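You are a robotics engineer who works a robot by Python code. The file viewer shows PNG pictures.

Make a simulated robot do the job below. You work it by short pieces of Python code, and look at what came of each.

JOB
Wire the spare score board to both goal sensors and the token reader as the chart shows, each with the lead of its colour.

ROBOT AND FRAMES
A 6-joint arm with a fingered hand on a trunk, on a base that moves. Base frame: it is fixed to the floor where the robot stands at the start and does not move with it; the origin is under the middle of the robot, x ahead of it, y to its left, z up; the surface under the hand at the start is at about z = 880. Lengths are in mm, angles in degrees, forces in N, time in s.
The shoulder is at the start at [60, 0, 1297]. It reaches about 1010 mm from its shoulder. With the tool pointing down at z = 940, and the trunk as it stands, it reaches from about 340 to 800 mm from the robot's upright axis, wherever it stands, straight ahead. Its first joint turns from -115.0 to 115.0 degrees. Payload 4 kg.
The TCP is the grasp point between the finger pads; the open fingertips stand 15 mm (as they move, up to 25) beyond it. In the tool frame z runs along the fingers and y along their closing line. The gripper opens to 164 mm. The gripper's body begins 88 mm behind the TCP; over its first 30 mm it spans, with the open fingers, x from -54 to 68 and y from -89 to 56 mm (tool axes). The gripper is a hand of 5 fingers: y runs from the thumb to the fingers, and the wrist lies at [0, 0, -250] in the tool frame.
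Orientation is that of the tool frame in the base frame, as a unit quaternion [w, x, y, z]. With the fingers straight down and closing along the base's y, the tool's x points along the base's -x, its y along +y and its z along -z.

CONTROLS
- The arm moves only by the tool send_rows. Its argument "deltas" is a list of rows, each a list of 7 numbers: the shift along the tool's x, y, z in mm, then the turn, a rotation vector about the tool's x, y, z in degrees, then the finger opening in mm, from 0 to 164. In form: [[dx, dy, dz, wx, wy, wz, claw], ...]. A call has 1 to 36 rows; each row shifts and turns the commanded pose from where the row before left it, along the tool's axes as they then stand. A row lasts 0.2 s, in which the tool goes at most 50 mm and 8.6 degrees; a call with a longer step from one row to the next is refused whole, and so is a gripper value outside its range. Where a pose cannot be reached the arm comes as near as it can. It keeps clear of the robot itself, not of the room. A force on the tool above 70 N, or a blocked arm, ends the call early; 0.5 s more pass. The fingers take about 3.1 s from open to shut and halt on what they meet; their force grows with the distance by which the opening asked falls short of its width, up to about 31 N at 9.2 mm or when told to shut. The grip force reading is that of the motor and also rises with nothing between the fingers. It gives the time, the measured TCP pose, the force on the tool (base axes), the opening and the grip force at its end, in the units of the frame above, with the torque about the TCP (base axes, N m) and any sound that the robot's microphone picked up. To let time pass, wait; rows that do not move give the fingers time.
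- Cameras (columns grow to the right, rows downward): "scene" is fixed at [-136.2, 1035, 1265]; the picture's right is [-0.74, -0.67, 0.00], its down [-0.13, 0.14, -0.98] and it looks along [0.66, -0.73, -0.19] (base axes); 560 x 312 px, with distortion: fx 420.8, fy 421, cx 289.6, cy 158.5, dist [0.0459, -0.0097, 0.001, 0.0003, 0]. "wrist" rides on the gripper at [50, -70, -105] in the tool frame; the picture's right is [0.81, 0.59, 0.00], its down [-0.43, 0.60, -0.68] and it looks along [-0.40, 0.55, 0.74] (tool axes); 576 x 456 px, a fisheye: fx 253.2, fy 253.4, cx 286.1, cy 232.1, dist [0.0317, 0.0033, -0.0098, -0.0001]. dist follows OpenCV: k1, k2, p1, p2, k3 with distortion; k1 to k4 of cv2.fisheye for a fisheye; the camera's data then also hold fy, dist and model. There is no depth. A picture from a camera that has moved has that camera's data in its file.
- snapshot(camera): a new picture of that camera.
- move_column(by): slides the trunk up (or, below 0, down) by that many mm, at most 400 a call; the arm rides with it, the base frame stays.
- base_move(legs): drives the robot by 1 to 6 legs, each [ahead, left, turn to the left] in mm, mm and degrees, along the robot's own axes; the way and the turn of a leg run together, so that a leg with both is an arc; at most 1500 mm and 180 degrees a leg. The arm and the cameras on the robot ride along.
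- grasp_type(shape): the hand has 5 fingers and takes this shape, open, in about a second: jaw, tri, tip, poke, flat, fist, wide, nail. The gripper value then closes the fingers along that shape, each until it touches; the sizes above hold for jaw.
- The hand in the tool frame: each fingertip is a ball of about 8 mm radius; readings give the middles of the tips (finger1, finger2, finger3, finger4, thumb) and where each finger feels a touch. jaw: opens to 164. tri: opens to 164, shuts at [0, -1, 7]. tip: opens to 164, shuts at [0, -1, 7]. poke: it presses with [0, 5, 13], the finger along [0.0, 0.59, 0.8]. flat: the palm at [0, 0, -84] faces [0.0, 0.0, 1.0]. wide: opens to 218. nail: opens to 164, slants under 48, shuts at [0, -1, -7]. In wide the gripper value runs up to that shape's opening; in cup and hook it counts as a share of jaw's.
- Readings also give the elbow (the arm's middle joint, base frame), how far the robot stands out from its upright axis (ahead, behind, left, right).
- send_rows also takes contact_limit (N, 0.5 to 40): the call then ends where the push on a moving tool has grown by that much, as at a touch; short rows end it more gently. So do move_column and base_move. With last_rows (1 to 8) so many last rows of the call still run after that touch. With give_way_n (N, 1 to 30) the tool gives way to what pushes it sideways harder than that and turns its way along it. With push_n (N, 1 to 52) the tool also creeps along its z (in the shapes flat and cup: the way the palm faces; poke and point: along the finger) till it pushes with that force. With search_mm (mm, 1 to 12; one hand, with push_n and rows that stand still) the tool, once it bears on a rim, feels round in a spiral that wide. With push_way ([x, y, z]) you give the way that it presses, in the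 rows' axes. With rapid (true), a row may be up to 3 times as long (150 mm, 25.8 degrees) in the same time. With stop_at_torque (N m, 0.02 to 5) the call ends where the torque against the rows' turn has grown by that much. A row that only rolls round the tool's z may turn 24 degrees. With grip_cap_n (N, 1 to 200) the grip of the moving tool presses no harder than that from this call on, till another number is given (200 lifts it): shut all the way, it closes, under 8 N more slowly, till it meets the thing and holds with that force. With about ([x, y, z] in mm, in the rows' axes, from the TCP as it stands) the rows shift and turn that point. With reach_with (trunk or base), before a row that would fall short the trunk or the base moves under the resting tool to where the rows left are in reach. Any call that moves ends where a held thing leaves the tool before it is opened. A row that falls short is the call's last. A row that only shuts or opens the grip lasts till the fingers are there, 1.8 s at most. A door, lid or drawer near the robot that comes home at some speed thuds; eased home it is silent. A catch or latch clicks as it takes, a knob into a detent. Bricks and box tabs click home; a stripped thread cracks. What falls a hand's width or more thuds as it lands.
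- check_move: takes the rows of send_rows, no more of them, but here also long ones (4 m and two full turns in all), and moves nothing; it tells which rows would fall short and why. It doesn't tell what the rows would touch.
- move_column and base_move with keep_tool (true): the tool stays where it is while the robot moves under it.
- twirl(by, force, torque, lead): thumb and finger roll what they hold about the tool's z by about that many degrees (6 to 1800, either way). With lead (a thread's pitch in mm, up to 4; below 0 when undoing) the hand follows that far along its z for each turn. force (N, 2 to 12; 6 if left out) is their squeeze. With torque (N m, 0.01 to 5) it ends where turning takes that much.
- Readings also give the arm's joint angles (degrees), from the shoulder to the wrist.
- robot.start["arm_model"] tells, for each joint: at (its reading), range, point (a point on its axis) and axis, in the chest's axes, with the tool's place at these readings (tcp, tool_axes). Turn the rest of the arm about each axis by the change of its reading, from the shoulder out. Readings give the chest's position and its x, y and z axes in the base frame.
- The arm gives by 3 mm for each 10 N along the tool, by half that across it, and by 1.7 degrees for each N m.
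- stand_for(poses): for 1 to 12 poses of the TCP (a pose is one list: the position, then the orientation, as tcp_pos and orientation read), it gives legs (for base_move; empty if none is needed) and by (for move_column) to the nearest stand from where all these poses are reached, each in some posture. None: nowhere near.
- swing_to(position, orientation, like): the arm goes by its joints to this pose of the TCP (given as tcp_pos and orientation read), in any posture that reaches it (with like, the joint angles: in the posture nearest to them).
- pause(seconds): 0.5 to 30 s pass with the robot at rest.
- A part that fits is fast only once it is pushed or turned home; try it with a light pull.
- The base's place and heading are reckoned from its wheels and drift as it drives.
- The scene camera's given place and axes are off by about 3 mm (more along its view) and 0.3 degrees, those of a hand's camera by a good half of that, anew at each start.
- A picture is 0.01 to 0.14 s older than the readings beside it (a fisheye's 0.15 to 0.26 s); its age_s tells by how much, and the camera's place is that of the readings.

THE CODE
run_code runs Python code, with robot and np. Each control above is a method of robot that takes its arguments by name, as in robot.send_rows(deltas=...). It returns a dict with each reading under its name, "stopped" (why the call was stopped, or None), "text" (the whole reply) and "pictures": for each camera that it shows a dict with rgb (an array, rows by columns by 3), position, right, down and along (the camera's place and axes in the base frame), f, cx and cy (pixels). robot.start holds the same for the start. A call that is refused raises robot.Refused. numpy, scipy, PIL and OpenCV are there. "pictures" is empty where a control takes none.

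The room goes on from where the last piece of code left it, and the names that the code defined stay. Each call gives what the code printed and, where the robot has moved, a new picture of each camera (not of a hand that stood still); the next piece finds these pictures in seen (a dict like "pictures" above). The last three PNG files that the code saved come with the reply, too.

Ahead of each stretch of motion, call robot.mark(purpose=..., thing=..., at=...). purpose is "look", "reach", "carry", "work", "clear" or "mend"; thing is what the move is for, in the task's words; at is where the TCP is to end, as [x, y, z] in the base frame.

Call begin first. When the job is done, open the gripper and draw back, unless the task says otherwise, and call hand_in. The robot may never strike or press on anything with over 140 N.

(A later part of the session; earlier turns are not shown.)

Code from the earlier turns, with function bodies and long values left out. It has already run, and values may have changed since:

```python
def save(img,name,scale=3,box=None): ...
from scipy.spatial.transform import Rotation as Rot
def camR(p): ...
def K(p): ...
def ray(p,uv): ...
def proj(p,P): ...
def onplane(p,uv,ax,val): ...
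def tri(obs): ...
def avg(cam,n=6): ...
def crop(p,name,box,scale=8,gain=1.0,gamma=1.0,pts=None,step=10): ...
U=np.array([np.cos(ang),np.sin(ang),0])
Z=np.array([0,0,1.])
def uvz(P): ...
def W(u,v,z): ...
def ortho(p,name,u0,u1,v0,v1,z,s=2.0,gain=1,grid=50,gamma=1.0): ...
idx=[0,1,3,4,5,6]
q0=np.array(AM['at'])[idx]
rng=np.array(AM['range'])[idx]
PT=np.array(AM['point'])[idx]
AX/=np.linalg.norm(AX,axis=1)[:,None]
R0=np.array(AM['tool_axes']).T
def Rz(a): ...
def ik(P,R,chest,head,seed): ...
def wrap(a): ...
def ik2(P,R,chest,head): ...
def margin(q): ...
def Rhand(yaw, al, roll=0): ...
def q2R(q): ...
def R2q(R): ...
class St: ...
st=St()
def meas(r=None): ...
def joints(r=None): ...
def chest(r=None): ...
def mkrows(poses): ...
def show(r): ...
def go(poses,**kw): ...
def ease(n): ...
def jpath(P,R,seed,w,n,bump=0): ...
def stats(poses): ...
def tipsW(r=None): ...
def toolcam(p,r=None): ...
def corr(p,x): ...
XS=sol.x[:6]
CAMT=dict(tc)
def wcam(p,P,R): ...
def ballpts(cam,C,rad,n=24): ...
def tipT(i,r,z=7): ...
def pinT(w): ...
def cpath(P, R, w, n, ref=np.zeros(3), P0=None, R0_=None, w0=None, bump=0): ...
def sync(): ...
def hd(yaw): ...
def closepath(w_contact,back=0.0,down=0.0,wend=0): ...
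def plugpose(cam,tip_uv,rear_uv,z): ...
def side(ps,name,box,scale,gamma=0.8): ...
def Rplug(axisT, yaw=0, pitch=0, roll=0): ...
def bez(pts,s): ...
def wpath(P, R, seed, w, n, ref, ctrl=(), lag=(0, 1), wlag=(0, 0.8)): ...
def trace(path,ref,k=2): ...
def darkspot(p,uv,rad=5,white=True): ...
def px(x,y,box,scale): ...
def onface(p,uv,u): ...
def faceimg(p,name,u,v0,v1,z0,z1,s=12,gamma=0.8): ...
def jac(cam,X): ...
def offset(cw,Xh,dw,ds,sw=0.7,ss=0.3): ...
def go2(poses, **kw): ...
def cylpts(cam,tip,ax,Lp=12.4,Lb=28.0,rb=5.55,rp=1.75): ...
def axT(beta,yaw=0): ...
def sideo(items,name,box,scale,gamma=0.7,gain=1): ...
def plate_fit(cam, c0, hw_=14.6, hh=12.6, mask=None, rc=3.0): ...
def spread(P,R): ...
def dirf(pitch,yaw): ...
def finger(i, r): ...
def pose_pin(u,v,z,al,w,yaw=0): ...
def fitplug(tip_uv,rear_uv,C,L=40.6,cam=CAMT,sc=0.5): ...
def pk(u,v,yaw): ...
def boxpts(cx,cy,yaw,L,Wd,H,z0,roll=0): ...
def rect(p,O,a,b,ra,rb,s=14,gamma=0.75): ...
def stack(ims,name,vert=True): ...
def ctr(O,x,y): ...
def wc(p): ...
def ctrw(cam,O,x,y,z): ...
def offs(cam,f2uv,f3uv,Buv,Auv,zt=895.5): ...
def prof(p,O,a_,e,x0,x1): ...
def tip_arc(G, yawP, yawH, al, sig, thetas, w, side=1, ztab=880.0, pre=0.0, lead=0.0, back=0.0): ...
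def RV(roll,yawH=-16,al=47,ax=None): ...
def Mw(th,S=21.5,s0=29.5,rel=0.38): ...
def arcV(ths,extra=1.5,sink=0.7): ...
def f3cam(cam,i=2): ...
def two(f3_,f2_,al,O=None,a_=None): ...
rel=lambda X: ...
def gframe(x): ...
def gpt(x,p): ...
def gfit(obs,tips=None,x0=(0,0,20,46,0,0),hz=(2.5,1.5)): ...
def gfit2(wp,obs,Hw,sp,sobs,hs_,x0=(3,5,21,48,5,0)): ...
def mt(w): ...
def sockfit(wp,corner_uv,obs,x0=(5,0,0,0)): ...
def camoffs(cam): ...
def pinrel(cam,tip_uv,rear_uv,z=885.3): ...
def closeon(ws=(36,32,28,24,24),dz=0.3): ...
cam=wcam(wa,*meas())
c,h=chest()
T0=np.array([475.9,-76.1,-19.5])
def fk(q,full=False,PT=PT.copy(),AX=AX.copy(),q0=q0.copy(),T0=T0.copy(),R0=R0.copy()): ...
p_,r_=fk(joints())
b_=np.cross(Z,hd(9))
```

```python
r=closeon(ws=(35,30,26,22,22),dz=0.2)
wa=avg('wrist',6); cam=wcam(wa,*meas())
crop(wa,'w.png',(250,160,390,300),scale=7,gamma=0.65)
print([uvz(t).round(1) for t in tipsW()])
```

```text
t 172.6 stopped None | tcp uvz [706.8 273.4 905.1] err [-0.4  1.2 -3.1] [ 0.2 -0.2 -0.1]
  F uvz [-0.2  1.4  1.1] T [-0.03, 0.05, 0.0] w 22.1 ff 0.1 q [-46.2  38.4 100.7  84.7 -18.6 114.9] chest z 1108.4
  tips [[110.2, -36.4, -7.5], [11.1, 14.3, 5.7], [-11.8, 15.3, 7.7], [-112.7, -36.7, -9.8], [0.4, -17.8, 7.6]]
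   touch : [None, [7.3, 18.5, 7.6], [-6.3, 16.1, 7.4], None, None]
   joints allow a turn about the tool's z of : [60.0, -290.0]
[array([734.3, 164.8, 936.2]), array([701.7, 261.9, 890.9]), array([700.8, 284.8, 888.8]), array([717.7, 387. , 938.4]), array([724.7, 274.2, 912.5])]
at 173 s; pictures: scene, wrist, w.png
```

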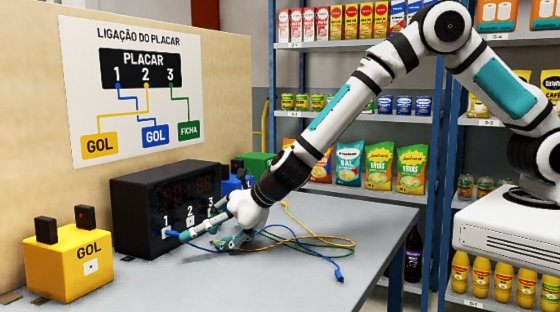

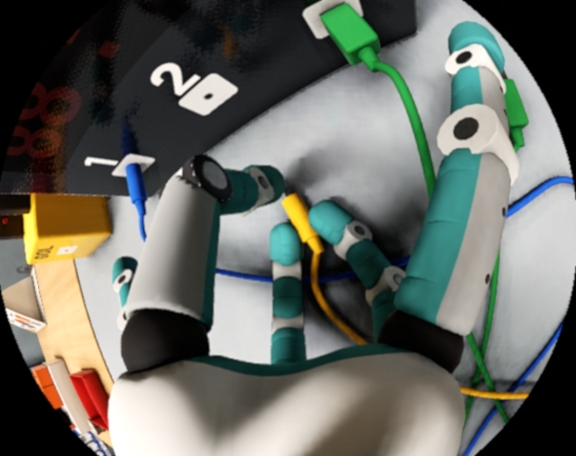

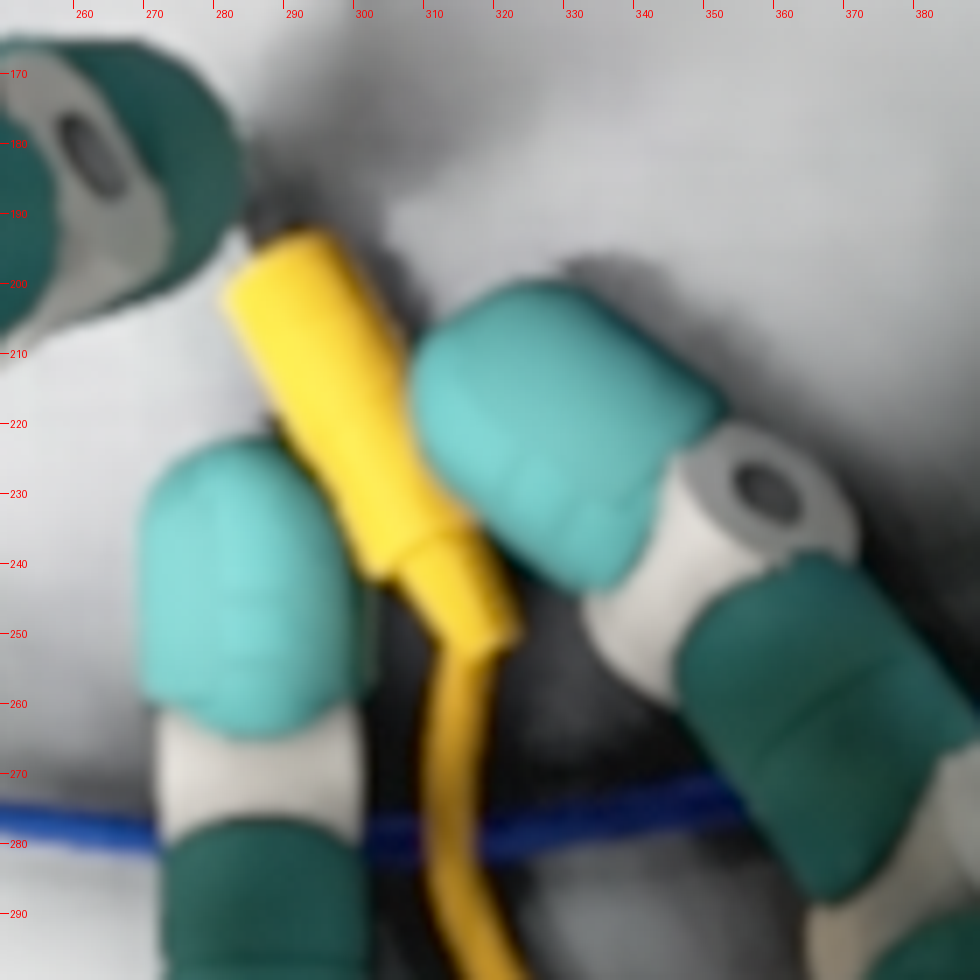

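```python
P,R,w=pose_pin(737,280,934,41,22)
robot.mark(purpose='carry',thing='yellow lead plug to board socket 2',at=list(map(float,P)))
ref=pinT(22); a0=st.P+st.R@ref; b0=P+R@ref
rv=Rot.from_matrix(R@st.R.T).as_rotvec(); path=[]
for s in ease(10):
    rr=Rot.from_rotvec(rv*s).as_matrix()@st.R
    path.append((bez([a0,a0+Z*28,b0-U*20,b0],s)-rr@ref,rr,22))
stats(path)
r=go(path)
wa=avg('wrist',6); cam=wcam(wa,*meas())
crop(wa,'w.png',(220,130,360,270),scale=7,gamma=0.65)
sa=avg('scene',8); crop(sa,'s.png',(170,195,240,245),scale=14,gamma=0.7)
print([uvz(t).round(1) for t in tipsW()])
```

```text
n 10 max step 9.1 0.7
t 175.1 stopped None | tcp uvz [743.5 281.2 946. ] err [ 1.7  1.2 -4.2] [ 0.2  0.  -0. ]
  F uvz [-0.2  0.3  0.1] T [0.01, -0.04, -0.03] w 23.0 ff 0.1 q [-46.6  39.   93.7  95.7 -22.7 105.3] chest z 1108.4
  tips [[110.9, -35.5, -9.7], [11.0, 15.3, 7.5], [-12.1, 15.1, 5.2], [-113.4, -36.0, -11.7], [0.1, -18.7, 6.2]]
   touch : [None, [5.5, 16.7, 7.2], [-6.0, 16.3, 7.5], None, None]
   joints allow a turn about the tool's z of : [70.0, -280.0]
[array([759.4, 170.2, 978.7]), array([739.1, 270.3, 929.5]), array([737.5, 293.4, 931.2]), array([758.3, 394.5, 981.3]), array([760.5, 281.1, 956.1])]
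at 175 s; pictures: scene, wrist, w.png, s.png
```

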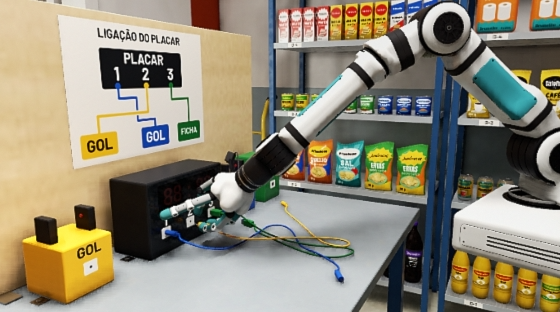

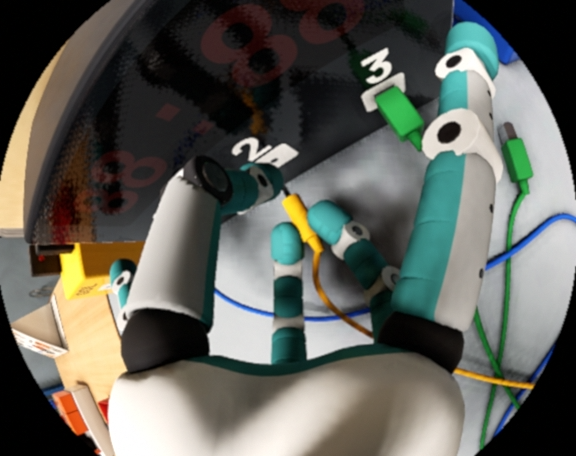

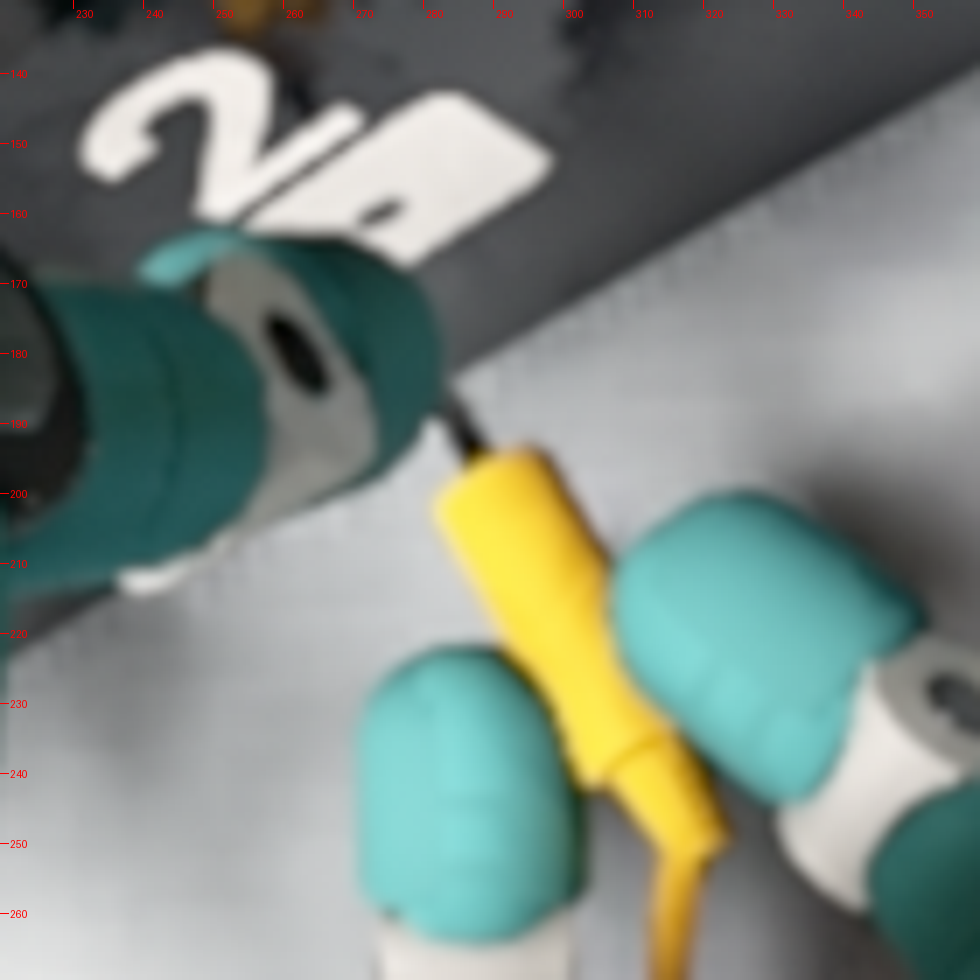

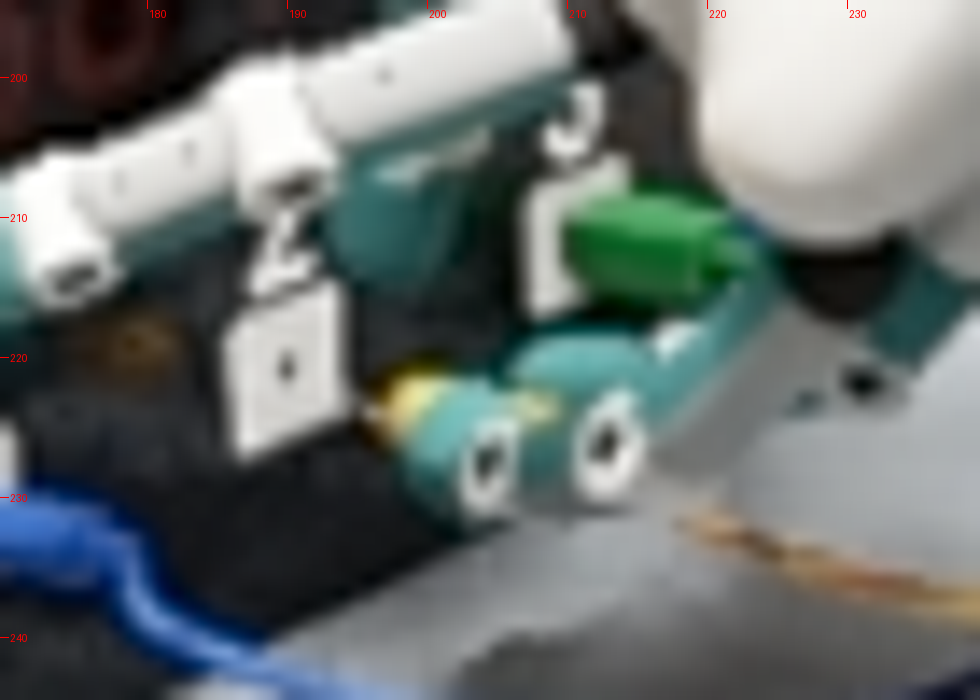

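```python
sc=corr(sa,XS)
def tri(cams,uvs):
    A=np.zeros((3,3)); b=np.zeros(3)
    for c_,uv in zip(cams,uvs):
        d=ray(c_,[uv])[0]; d=d/np.linalg.norm(d); M=np.eye(3)-np.outer(d,d); A+=M; b+=M@c_['position']
    X=np.linalg.solve(A,b); return X,[ (proj(c_,X)[0]-uv).round(1) for c_,uv in zip(cams,uvs)]
H,e=tri([cam,sc],[(273.7,159.8),(190,220.8)]); print('hole',uvz(H).round(1),e)
print('hole on face',uvz(onface(cam,[(273.7,159.8)],785)[0]).round(1))
F,e=tri([cam,sc],[(288.7,199.3),(197.6,223.6)]); print('front',uvz(F).round(1),e)
Rr,e=tri([cam,sc],[(309.5,238.3),(207.3,223.6)]); print('rear',uvz(Rr).round(1),e)
Pm,Rm=meas()
for dy in (0,2,4):
    C=np.array([-0.5,15.2,6.5])+dy*np.array([0,np.cos(np.radians(44)),np.sin(np.radians(44))])
    t,ax=fitplug(np.array((288.7,199.3)),np.array((309.5,238.3)),C,L=27)
    tip=t+ax*13.8; print(dy,'tip',uvz(Pm+Rm@tip).round(1),'px',proj(CAMT,tip).round(1),'rear',uvz(Pm+Rm@(t-27*ax)).round(1),'scene',proj(sc,Pm+Rm@tip).round(1),proj(sc,Pm+Rm@t).round(1))
crop(sa,'s.png',(182,212,212,234),scale=32,gamma=0.6,step=5)
```

```text
hole [785.4 280.3 927.9] [array([2.4, 1.5]), array([-0.7, -0.4])]
hole on face [785.  279.9 932.2]
front [758.9 283.8 925.5] [array([0.7, 0.4]), array([-0.2, -0.1])]
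rear [731.5 281.2 928.7] [array([-1. , -0.6]), array([0.3, 0.1])]
tip [-1.1  2.5 21. ] beta,yaw [41.9 -3.8] cost 1.3 sd [0.4 0.6 0.7 2.6 1.1]
0 tip [771.5 283.2 930.6] px [[278.7 180.9]] rear [730.7 280.5 929.9] scene [[193.2 220.6]] [[198.1 221.4]]
tip [-1.3  3.  21.8] beta,yaw [44.7 -3. ] cost 0.1 sd [0.4 0.7 0.8 3.2 1.3]
2 tip [771.7 283.3 930.4] px [[278.6 180.6]] rear [731.1 281.2 927.7] scene [[193.1 220.7]] [[198.  221.8]]
tip [-1.5  3.3 22.3] beta,yaw [48.2 -1.9] cost 0.3 sd [0.6 0.9 1.2 4.5 1.7]
4 tip [771.9 283.2 930.6] px [[278.4 180.3]] rear [731.4 281.9 925.5] scene [[193.  220.5]] [[197.9 222.1]]
at 175 s; pictures: s.png
```

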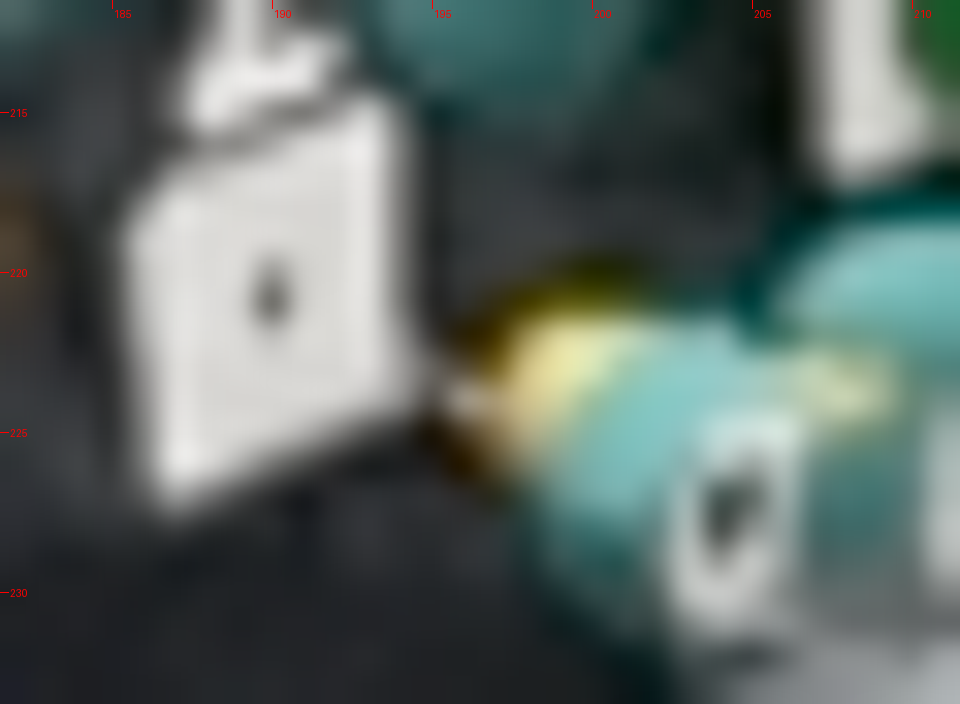

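```python
Pm,Rm=meas(); tT=Rm.T@(W(772,284,926)-Pm); print(tT.round(1))
X=st.P+st.R@tT+W(10,-3.8,3.2); R=Rhand(0,38.5)
r=go(cpath(X-R@tT,R,22,4,ref=tT))
def look(bw=(240,140,340,250),bs=(182,210,212,232)):
    global wa,sa,cam,sc
    wa=avg('wrist',8); cam=wcam(wa,*meas()); sa=avg('scene',12); sc=corr(sa,XS)
    crop(wa,'w.png',bw,scale=9,gamma=0.65); crop(sa,'s.png',bs,scale=30,gamma=0.7,step=5)
    print([uvz(t).round(1) for t in tipsW()[[1,2,4]]])
look()
```

```text
[-2.7 -3.6 34.6]
t 176.7 stopped None | tcp uvz [751.1 277.8 948.2] err [ 0.1  1.6 -3.9] [0.1 0.1 0. ]
  F uvz [ 0.6  1.3 -0.3] T [-0.01, 0.02, 0.03] w 22.4 ff 0.0 q [-46.2  39.6  93.9  88.  -23.2 112.4] chest z 1108.4
  tips [[110.9, -35.5, -9.7], [11.0, 15.3, 7.5], [-11.0, 15.6, 5.7], [-113.4, -36.0, -11.7], [0.1, -18.7, 6.2]]
   touch : [None, [6.1, 16.6, 6.7], [-4.3, 16.5, 7.6], None, None]
   joints allow a turn about the tool's z of : [60.0, -280.0]
[array([747.4, 266.9, 931.5]), array([745.8, 288.9, 932.5]), array([767.6, 277.7, 959. ])]
at 177 s; pictures: scene, wrist, w.png, s.png
```

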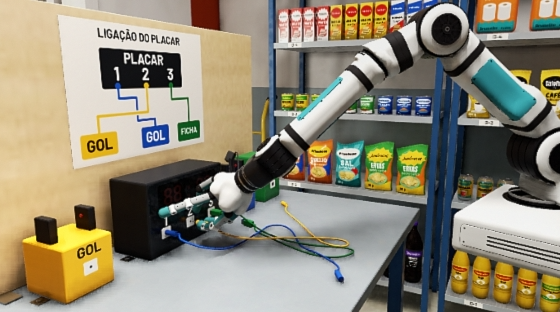

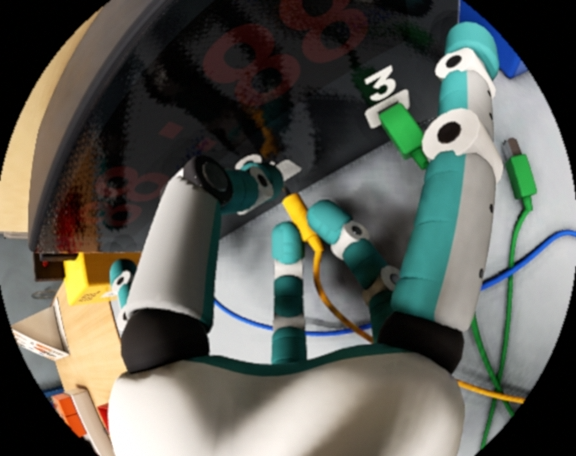

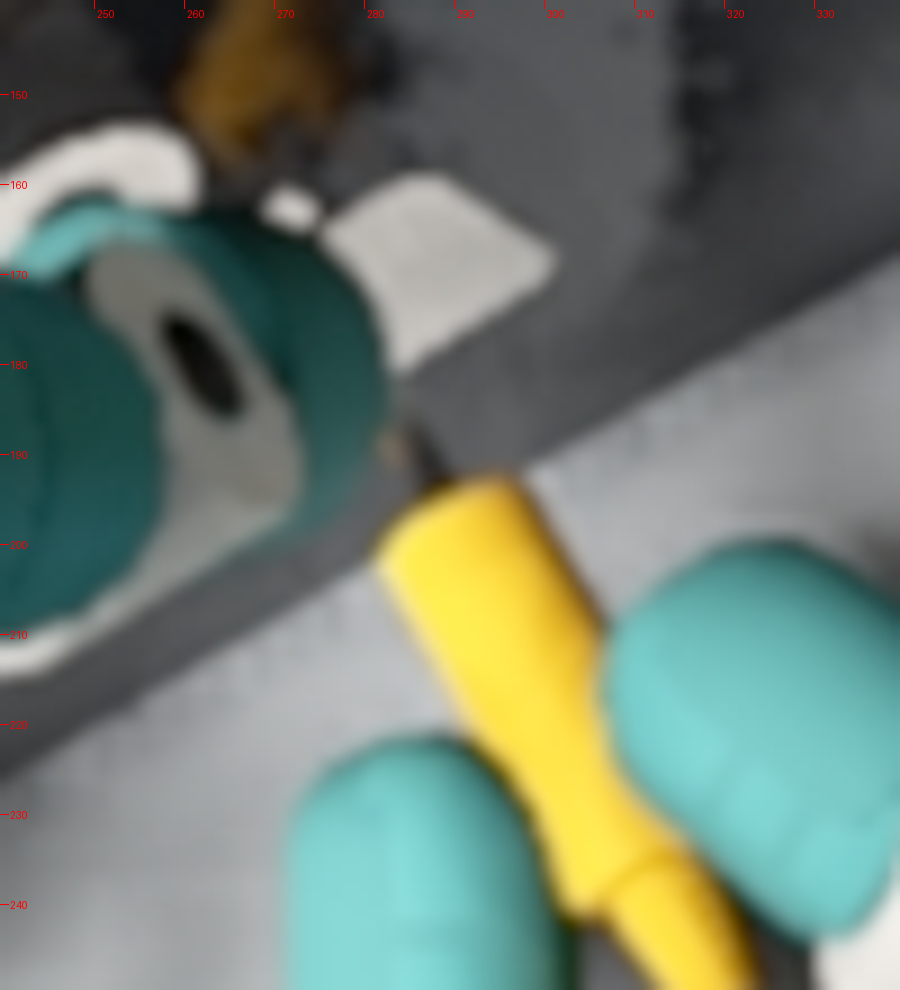

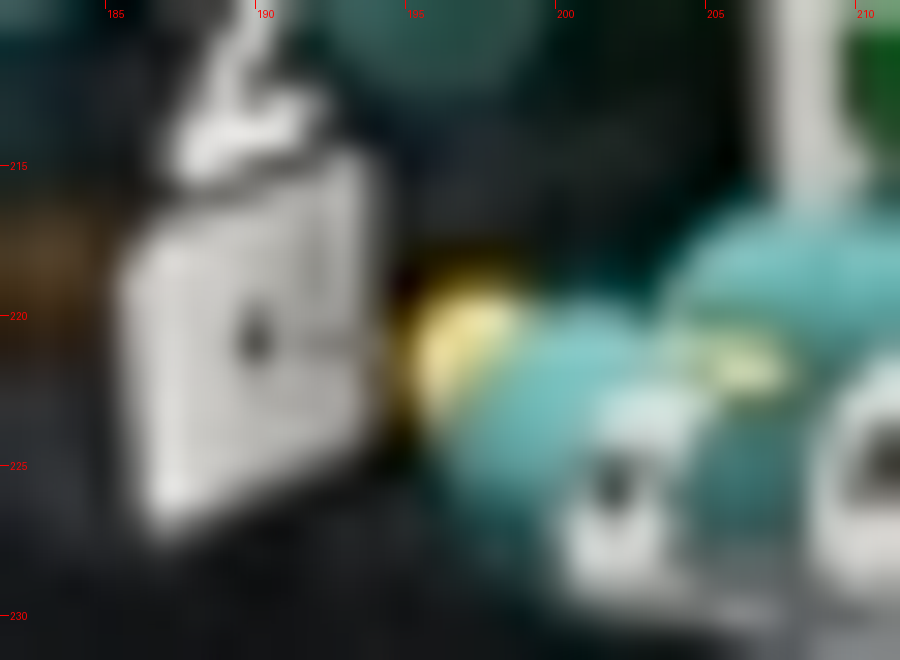

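```python
robot.mark(purpose='work',thing='yellow lead plug into board socket 2',at=list(map(float,st.P+U*6)))
r=go2([(st.P+W(k,0.3*k/6,0.1),st.R,22) for k in (2,4,6)],contact_limit=2.5)
look()
```

```text
t 177.9 stopped None | tcp uvz [756.2 278.5 947.5] err [-0.7  2.  -4.7] [0.1 0.1 0. ]
  F uvz [-0.1  0.3  1.5] T [0.01, 0.01, 0.01] w 22.6 ff 0.0 q [-46.   40.3  92.6  89.2 -23.  111. ] chest z 1108.4
  tips [[110.9, -35.5, -9.7], [10.3, 16.0, 6.1], [-10.8, 15.5, 6.8], [-113.4, -36.0, -11.7], [0.1, -18.7, 6.2]]
   touch : [None, [5.1, 17.1, 7.1], [-4.9, 16.4, 8.7], None, None]
   joints allow a turn about the tool's z of : [60.0, -280.0]
[array([751. , 268.2, 931.2]), array([751.9, 289.3, 931.2]), array([772.7, 278.3, 958.3])]
at 178 s; pictures: scene, wrist, w.png, s.png
```

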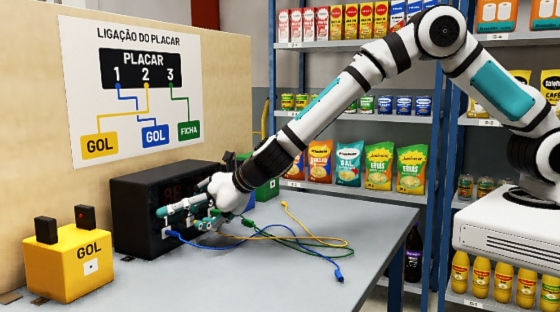

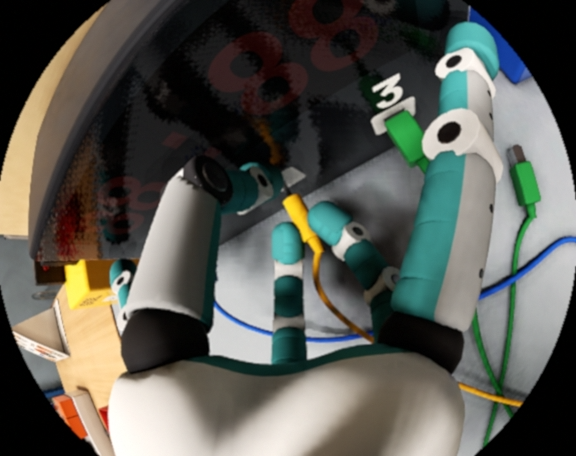

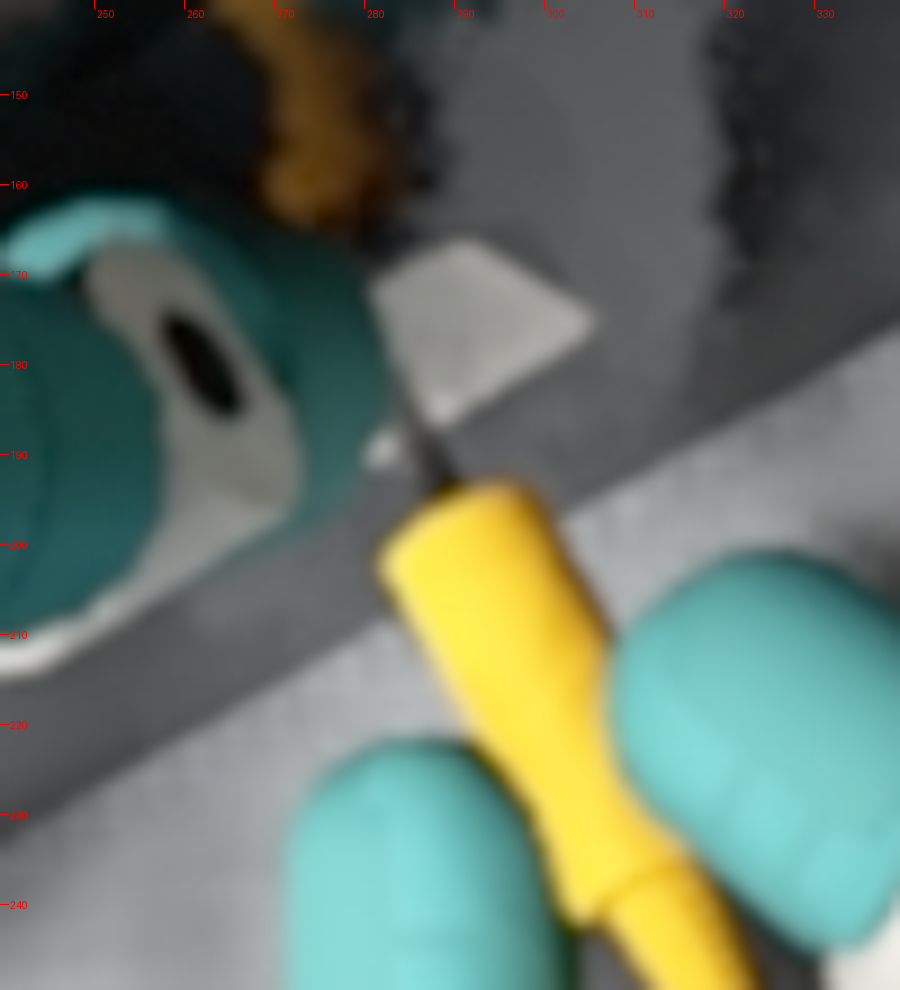

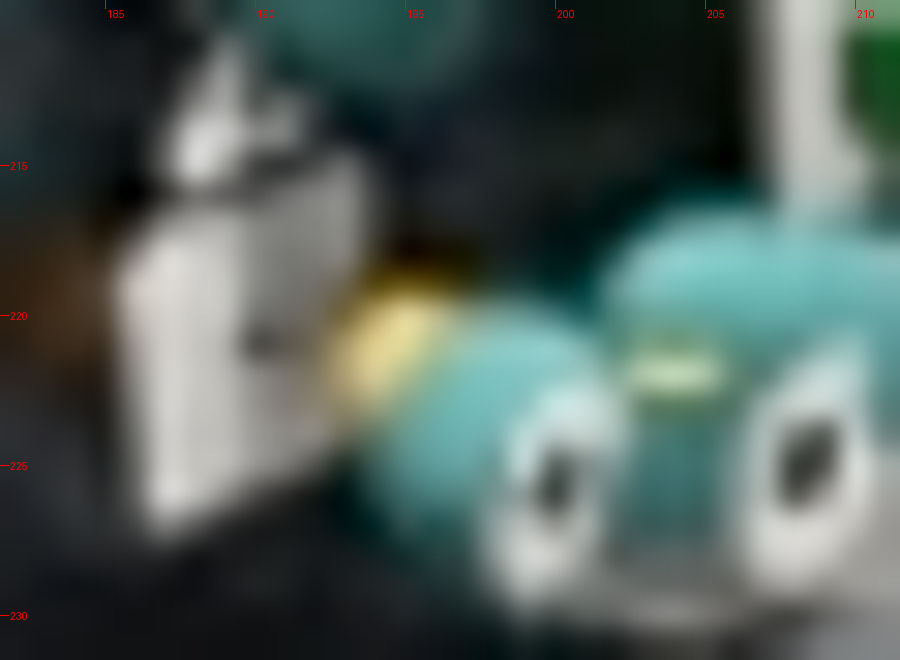

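```python
r=go2([(st.P+W(k,0.0,0.2*k/2.6),st.R,22) for k in (1.3,2.6)],contact_limit=2.0)
look()
```

```text
t 178.9 stopped None | tcp uvz [759.5 277.9 948.9] err [-0.   1.4 -3.5] [0.1 0.1 0. ]
  F uvz [-1.7 -0.7 -0.1] T [0.0, 0.08, 0.0] w 22.1 ff 0.1 q [-45.8  40.4  92.3  89.8 -22.9 110.2] chest z 1108.4
  tips [[110.9, -35.5, -9.7], [10.0, 15.7, 7.1], [-10.8, 15.5, 6.8], [-113.4, -36.0, -11.7], [0.1, -18.7, 6.2]]
   touch : [None, [5.4, 16.9, 8.8], [-5.8, 17.9, 8.0], None, None]
   joints allow a turn about the tool's z of : [60.0, -280.0]
[array([755.3, 268. , 932.2]), array([755.2, 288.8, 932.6]), array([776. , 277.8, 959.7])]
at 179 s; pictures: scene, wrist, w.png, s.png
```

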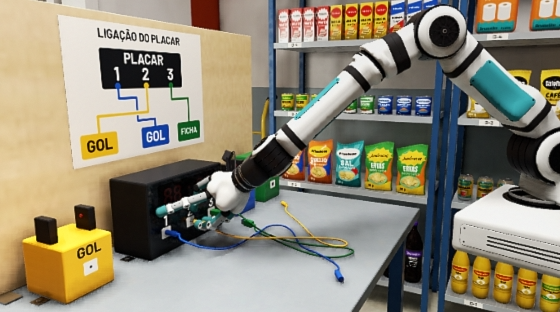

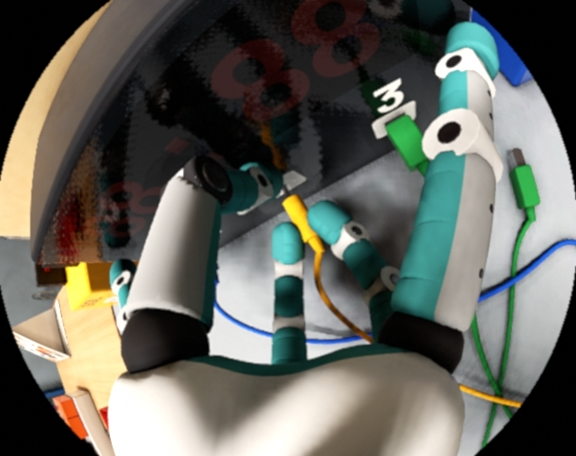

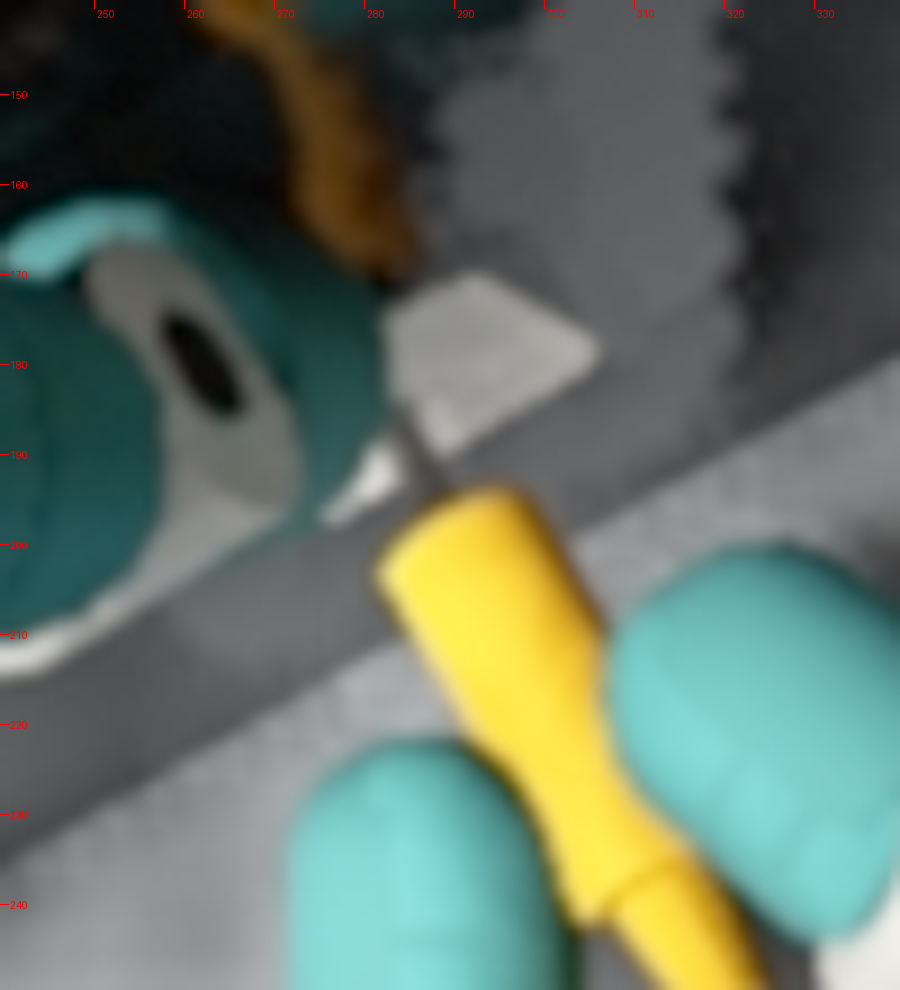

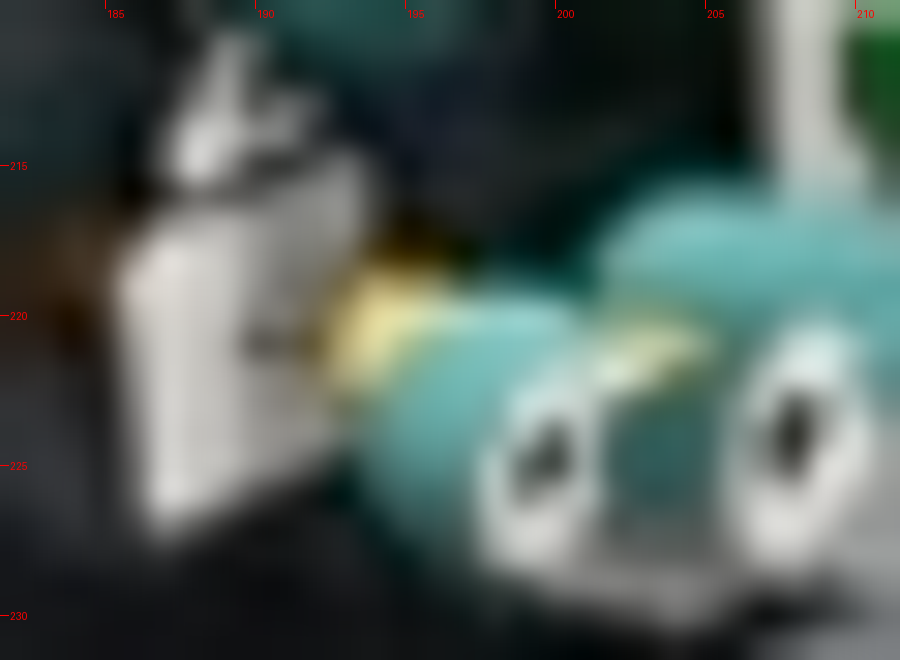

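```python
pv=uvz(st.P+st.R@pinT(22)); print(pv)
vv=pv[1]+0.3
robot.mark(purpose='reach',thing='yellow lead plug, firm grip',at=list(map(float,pose_pin(748.4,vv,907,24,42)[0])))
path=[pose_pin(753.6,vv,pv[2],38,26),pose_pin(751.5,vv,pv[2]-0.3,36.5,32),pose_pin(749.5,vv,pv[2]-1,33,38),pose_pin(748.5,vv,pv[2]-3,30,43),pose_pin(748.5,vv,pv[2]-5,29,44)]
stats(path); r=go(path,grip_cap_n=200)
look(bw=(240,150,350,270),bs=(182,210,218,238))
```

```text
[755.46448587 276.5        936.04485576]
n 5 max step 2.5 3.5
t 180.5 stopped None | tcp uvz [755.5 278.1 951.9] err [ 1.4  1.3 -3.8] [-0.  -0.   0.1]
  F uvz [-0.  -0.1 -0.5] T [-0.02, -0.07, -0.02] w 45.0 ff 0.1 q [-47.3  40.8  97.4  62.8 -30.8 137.4] chest z 1108.4
  tips [[112.9, -37.6, -9.7], [18.2, 24.8, 5.9], [-18.2, 24.7, 6.2], [-113.4, -36.0, -11.7], [1.0, -30.1, 5.6]]
   joints allow a turn about the tool's z of : [30.0, -310.0]
[array([748.7, 259.9, 927.4]), array([748.9, 296.3, 927.3]), array([775. , 277.2, 975.5])]
at 181 s; pictures: scene, wrist, w.png, s.png
```

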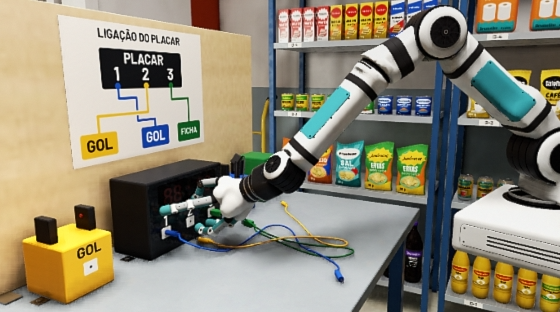

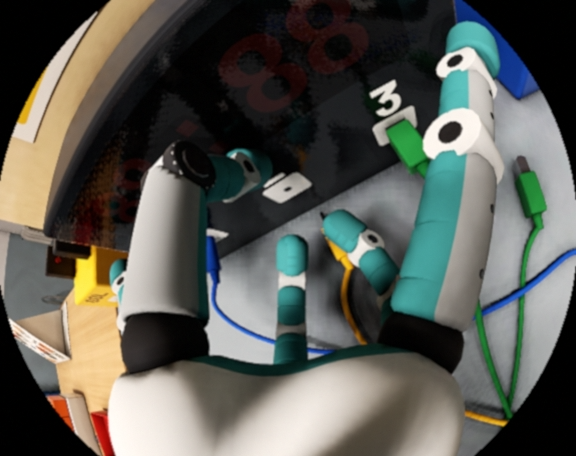

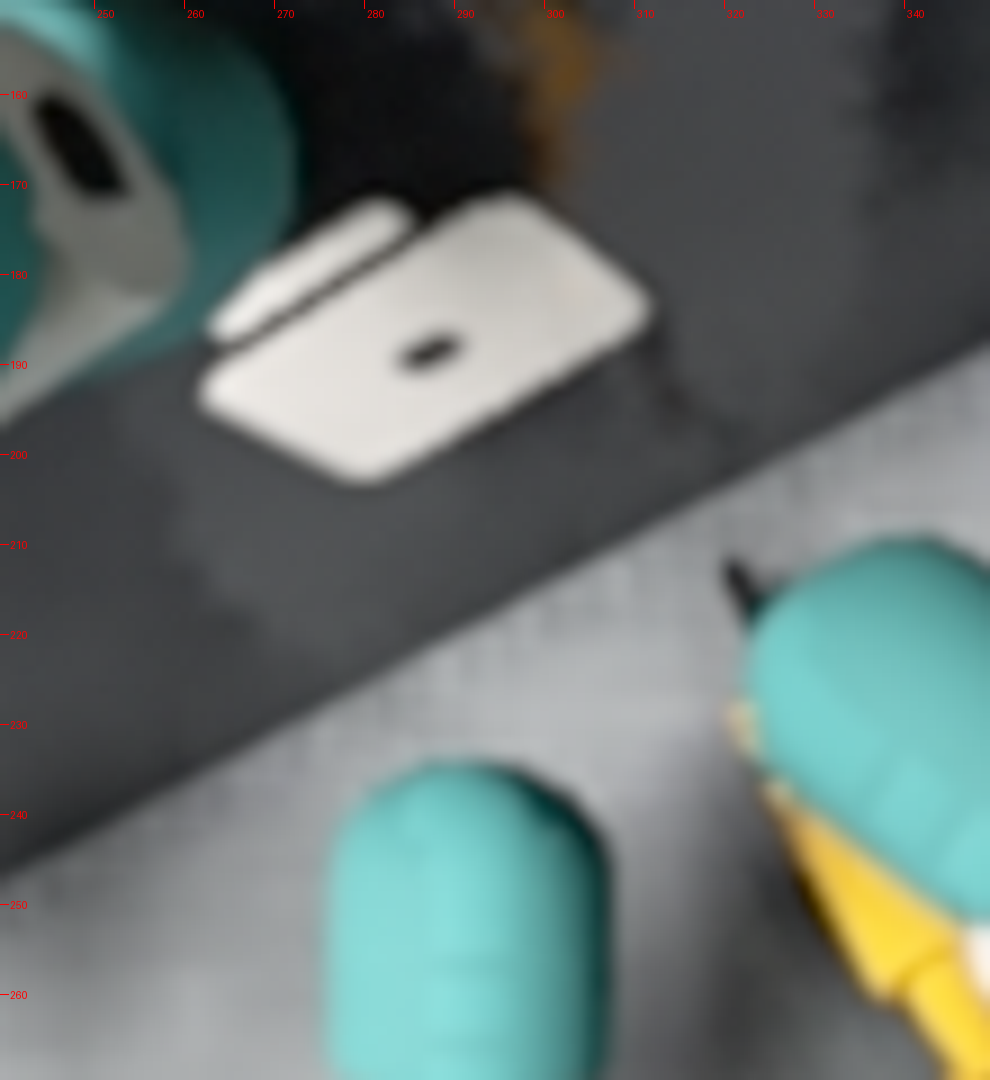

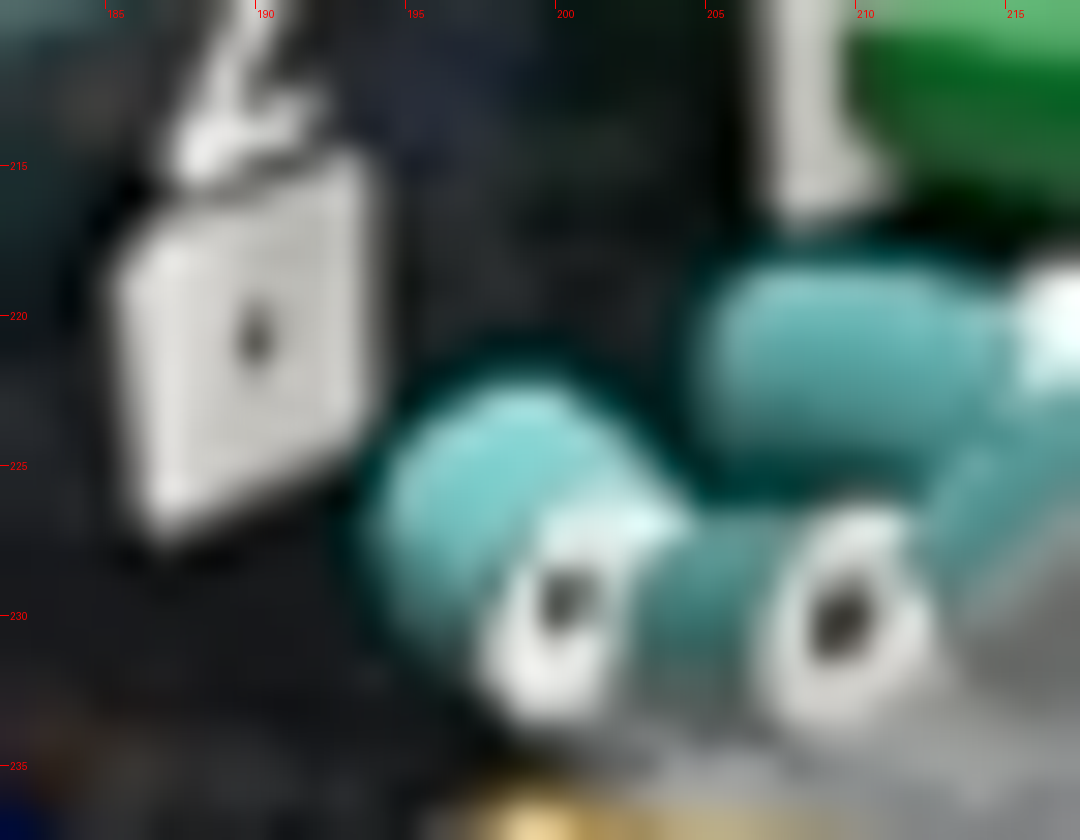

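```python
crop(wa,'w.png',(300,195,380,300),scale=10,gamma=0.65)
crop(sa,'s.png',(180,222,230,252),scale=20,gamma=0.7,step=5)
plugpose(cam,(320.7,212.3),(342,257),885.3)
print(proj(sc,onplane(cam,[(320.7,212.3),(342,257)],2,885.3)))
```

```text
tip [779.8 278.9 885.3] rear [739.6 275.9 885.3] yaw 4.3 len 40.4
[[192.2315183  237.67231072]
 [206.74106804 240.11354648]]
at 181 s; pictures: w.png, s.png
```

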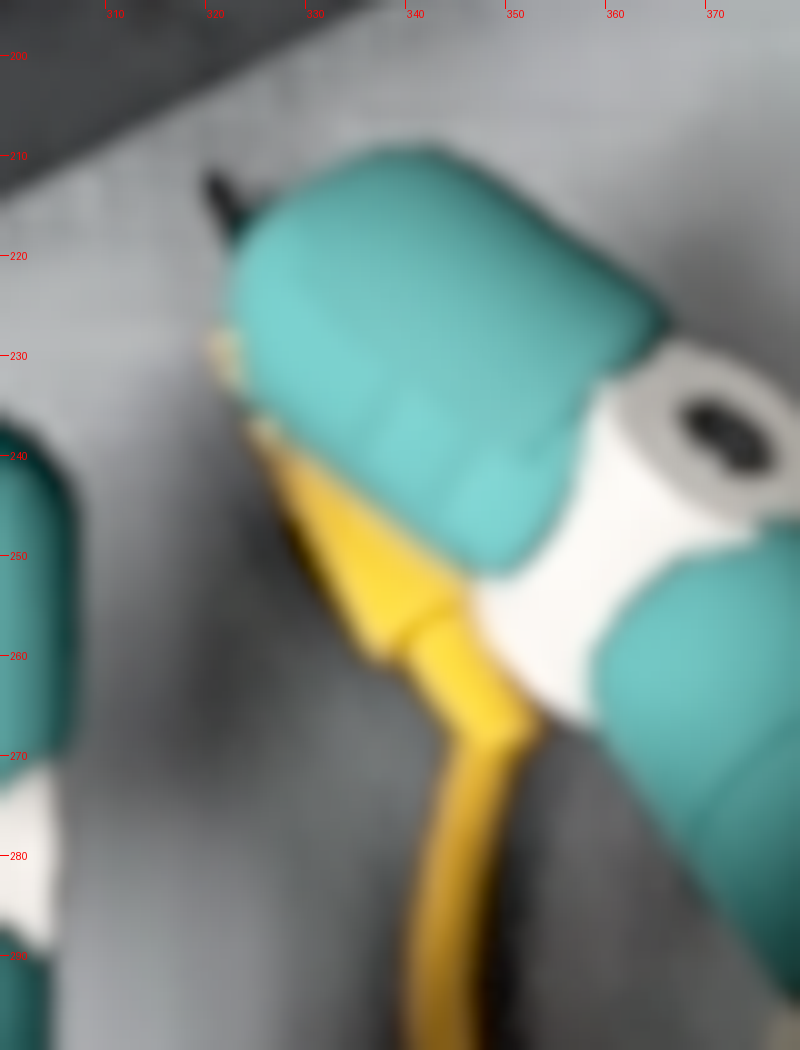

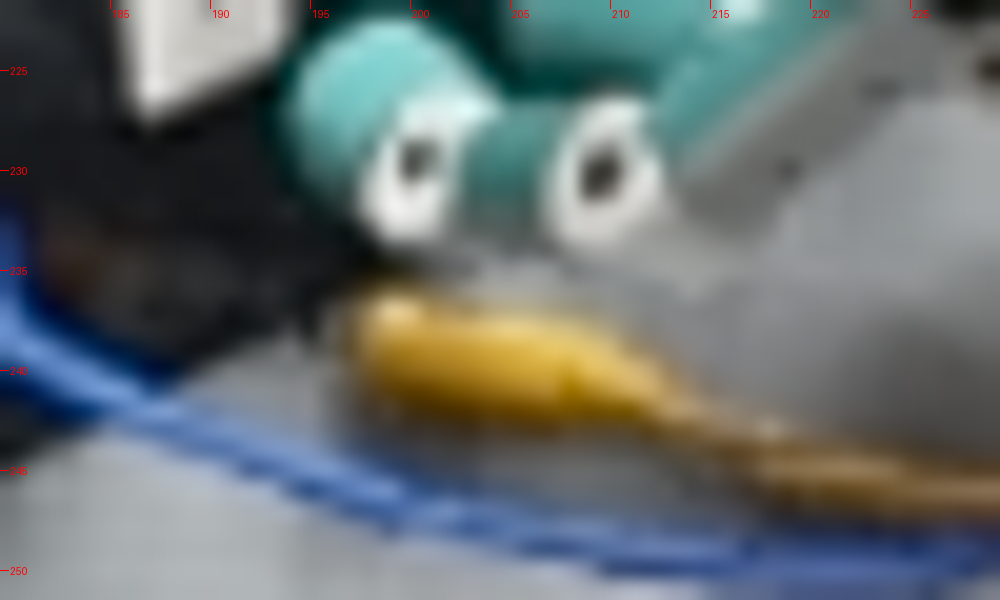

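```python
robot.mark(purpose='mend',thing='yellow lead plug',at=list(map(float,pose_pin(741,275,892,43.5,39)[0])))
path=[]
for s in ease(8):
    al=29+(43.5-29)*min(1,s*1.15); w_=44-4*s
    path.append(pose_pin(771.8-1.809*(w_/2+8)*np.sin(np.radians(al))+2*(1-s),276.8-1.8*s,931-(931-901)*s,al,w_))
stats(path); print(uvz(path[-1][0]+path[-1][1]@pinT(40)))
r=go(path)
look(bw=(250,160,390,300),bs=(180,215,225,250))
```

```text
n 8 max step 5.8 2.8
[736.93346403 275.         901.        ]
t 182.6 stopped None | tcp uvz [747.3 276.5 918.4] err [-0.2  1.5 -3.8] [-0.  -0.4 -0.1]
  F uvz [-0.6  1.4  0.8] T [0.01, -0.02, -0.04] w 39.0 ff 0.0 q [-45.7  42.   92.1  98.1 -21.7 102.9] chest z 1108.4
  tips [[110.8, -36.0, -10.2], [16.5, 20.4, 6.3], [-16.8, 21.8, 7.0], [-112.3, -36.4, -10.7], [0.6, -27.5, 6.0]]
   joints allow a turn about the tool's z of : [70.0, -270.0]
[array([737.9, 260. , 899.2]), array([737.5, 293.3, 897.7]), array([770.5, 275.9, 934.4])]
at 183 s; pictures: scene, wrist, w.png, s.png
```

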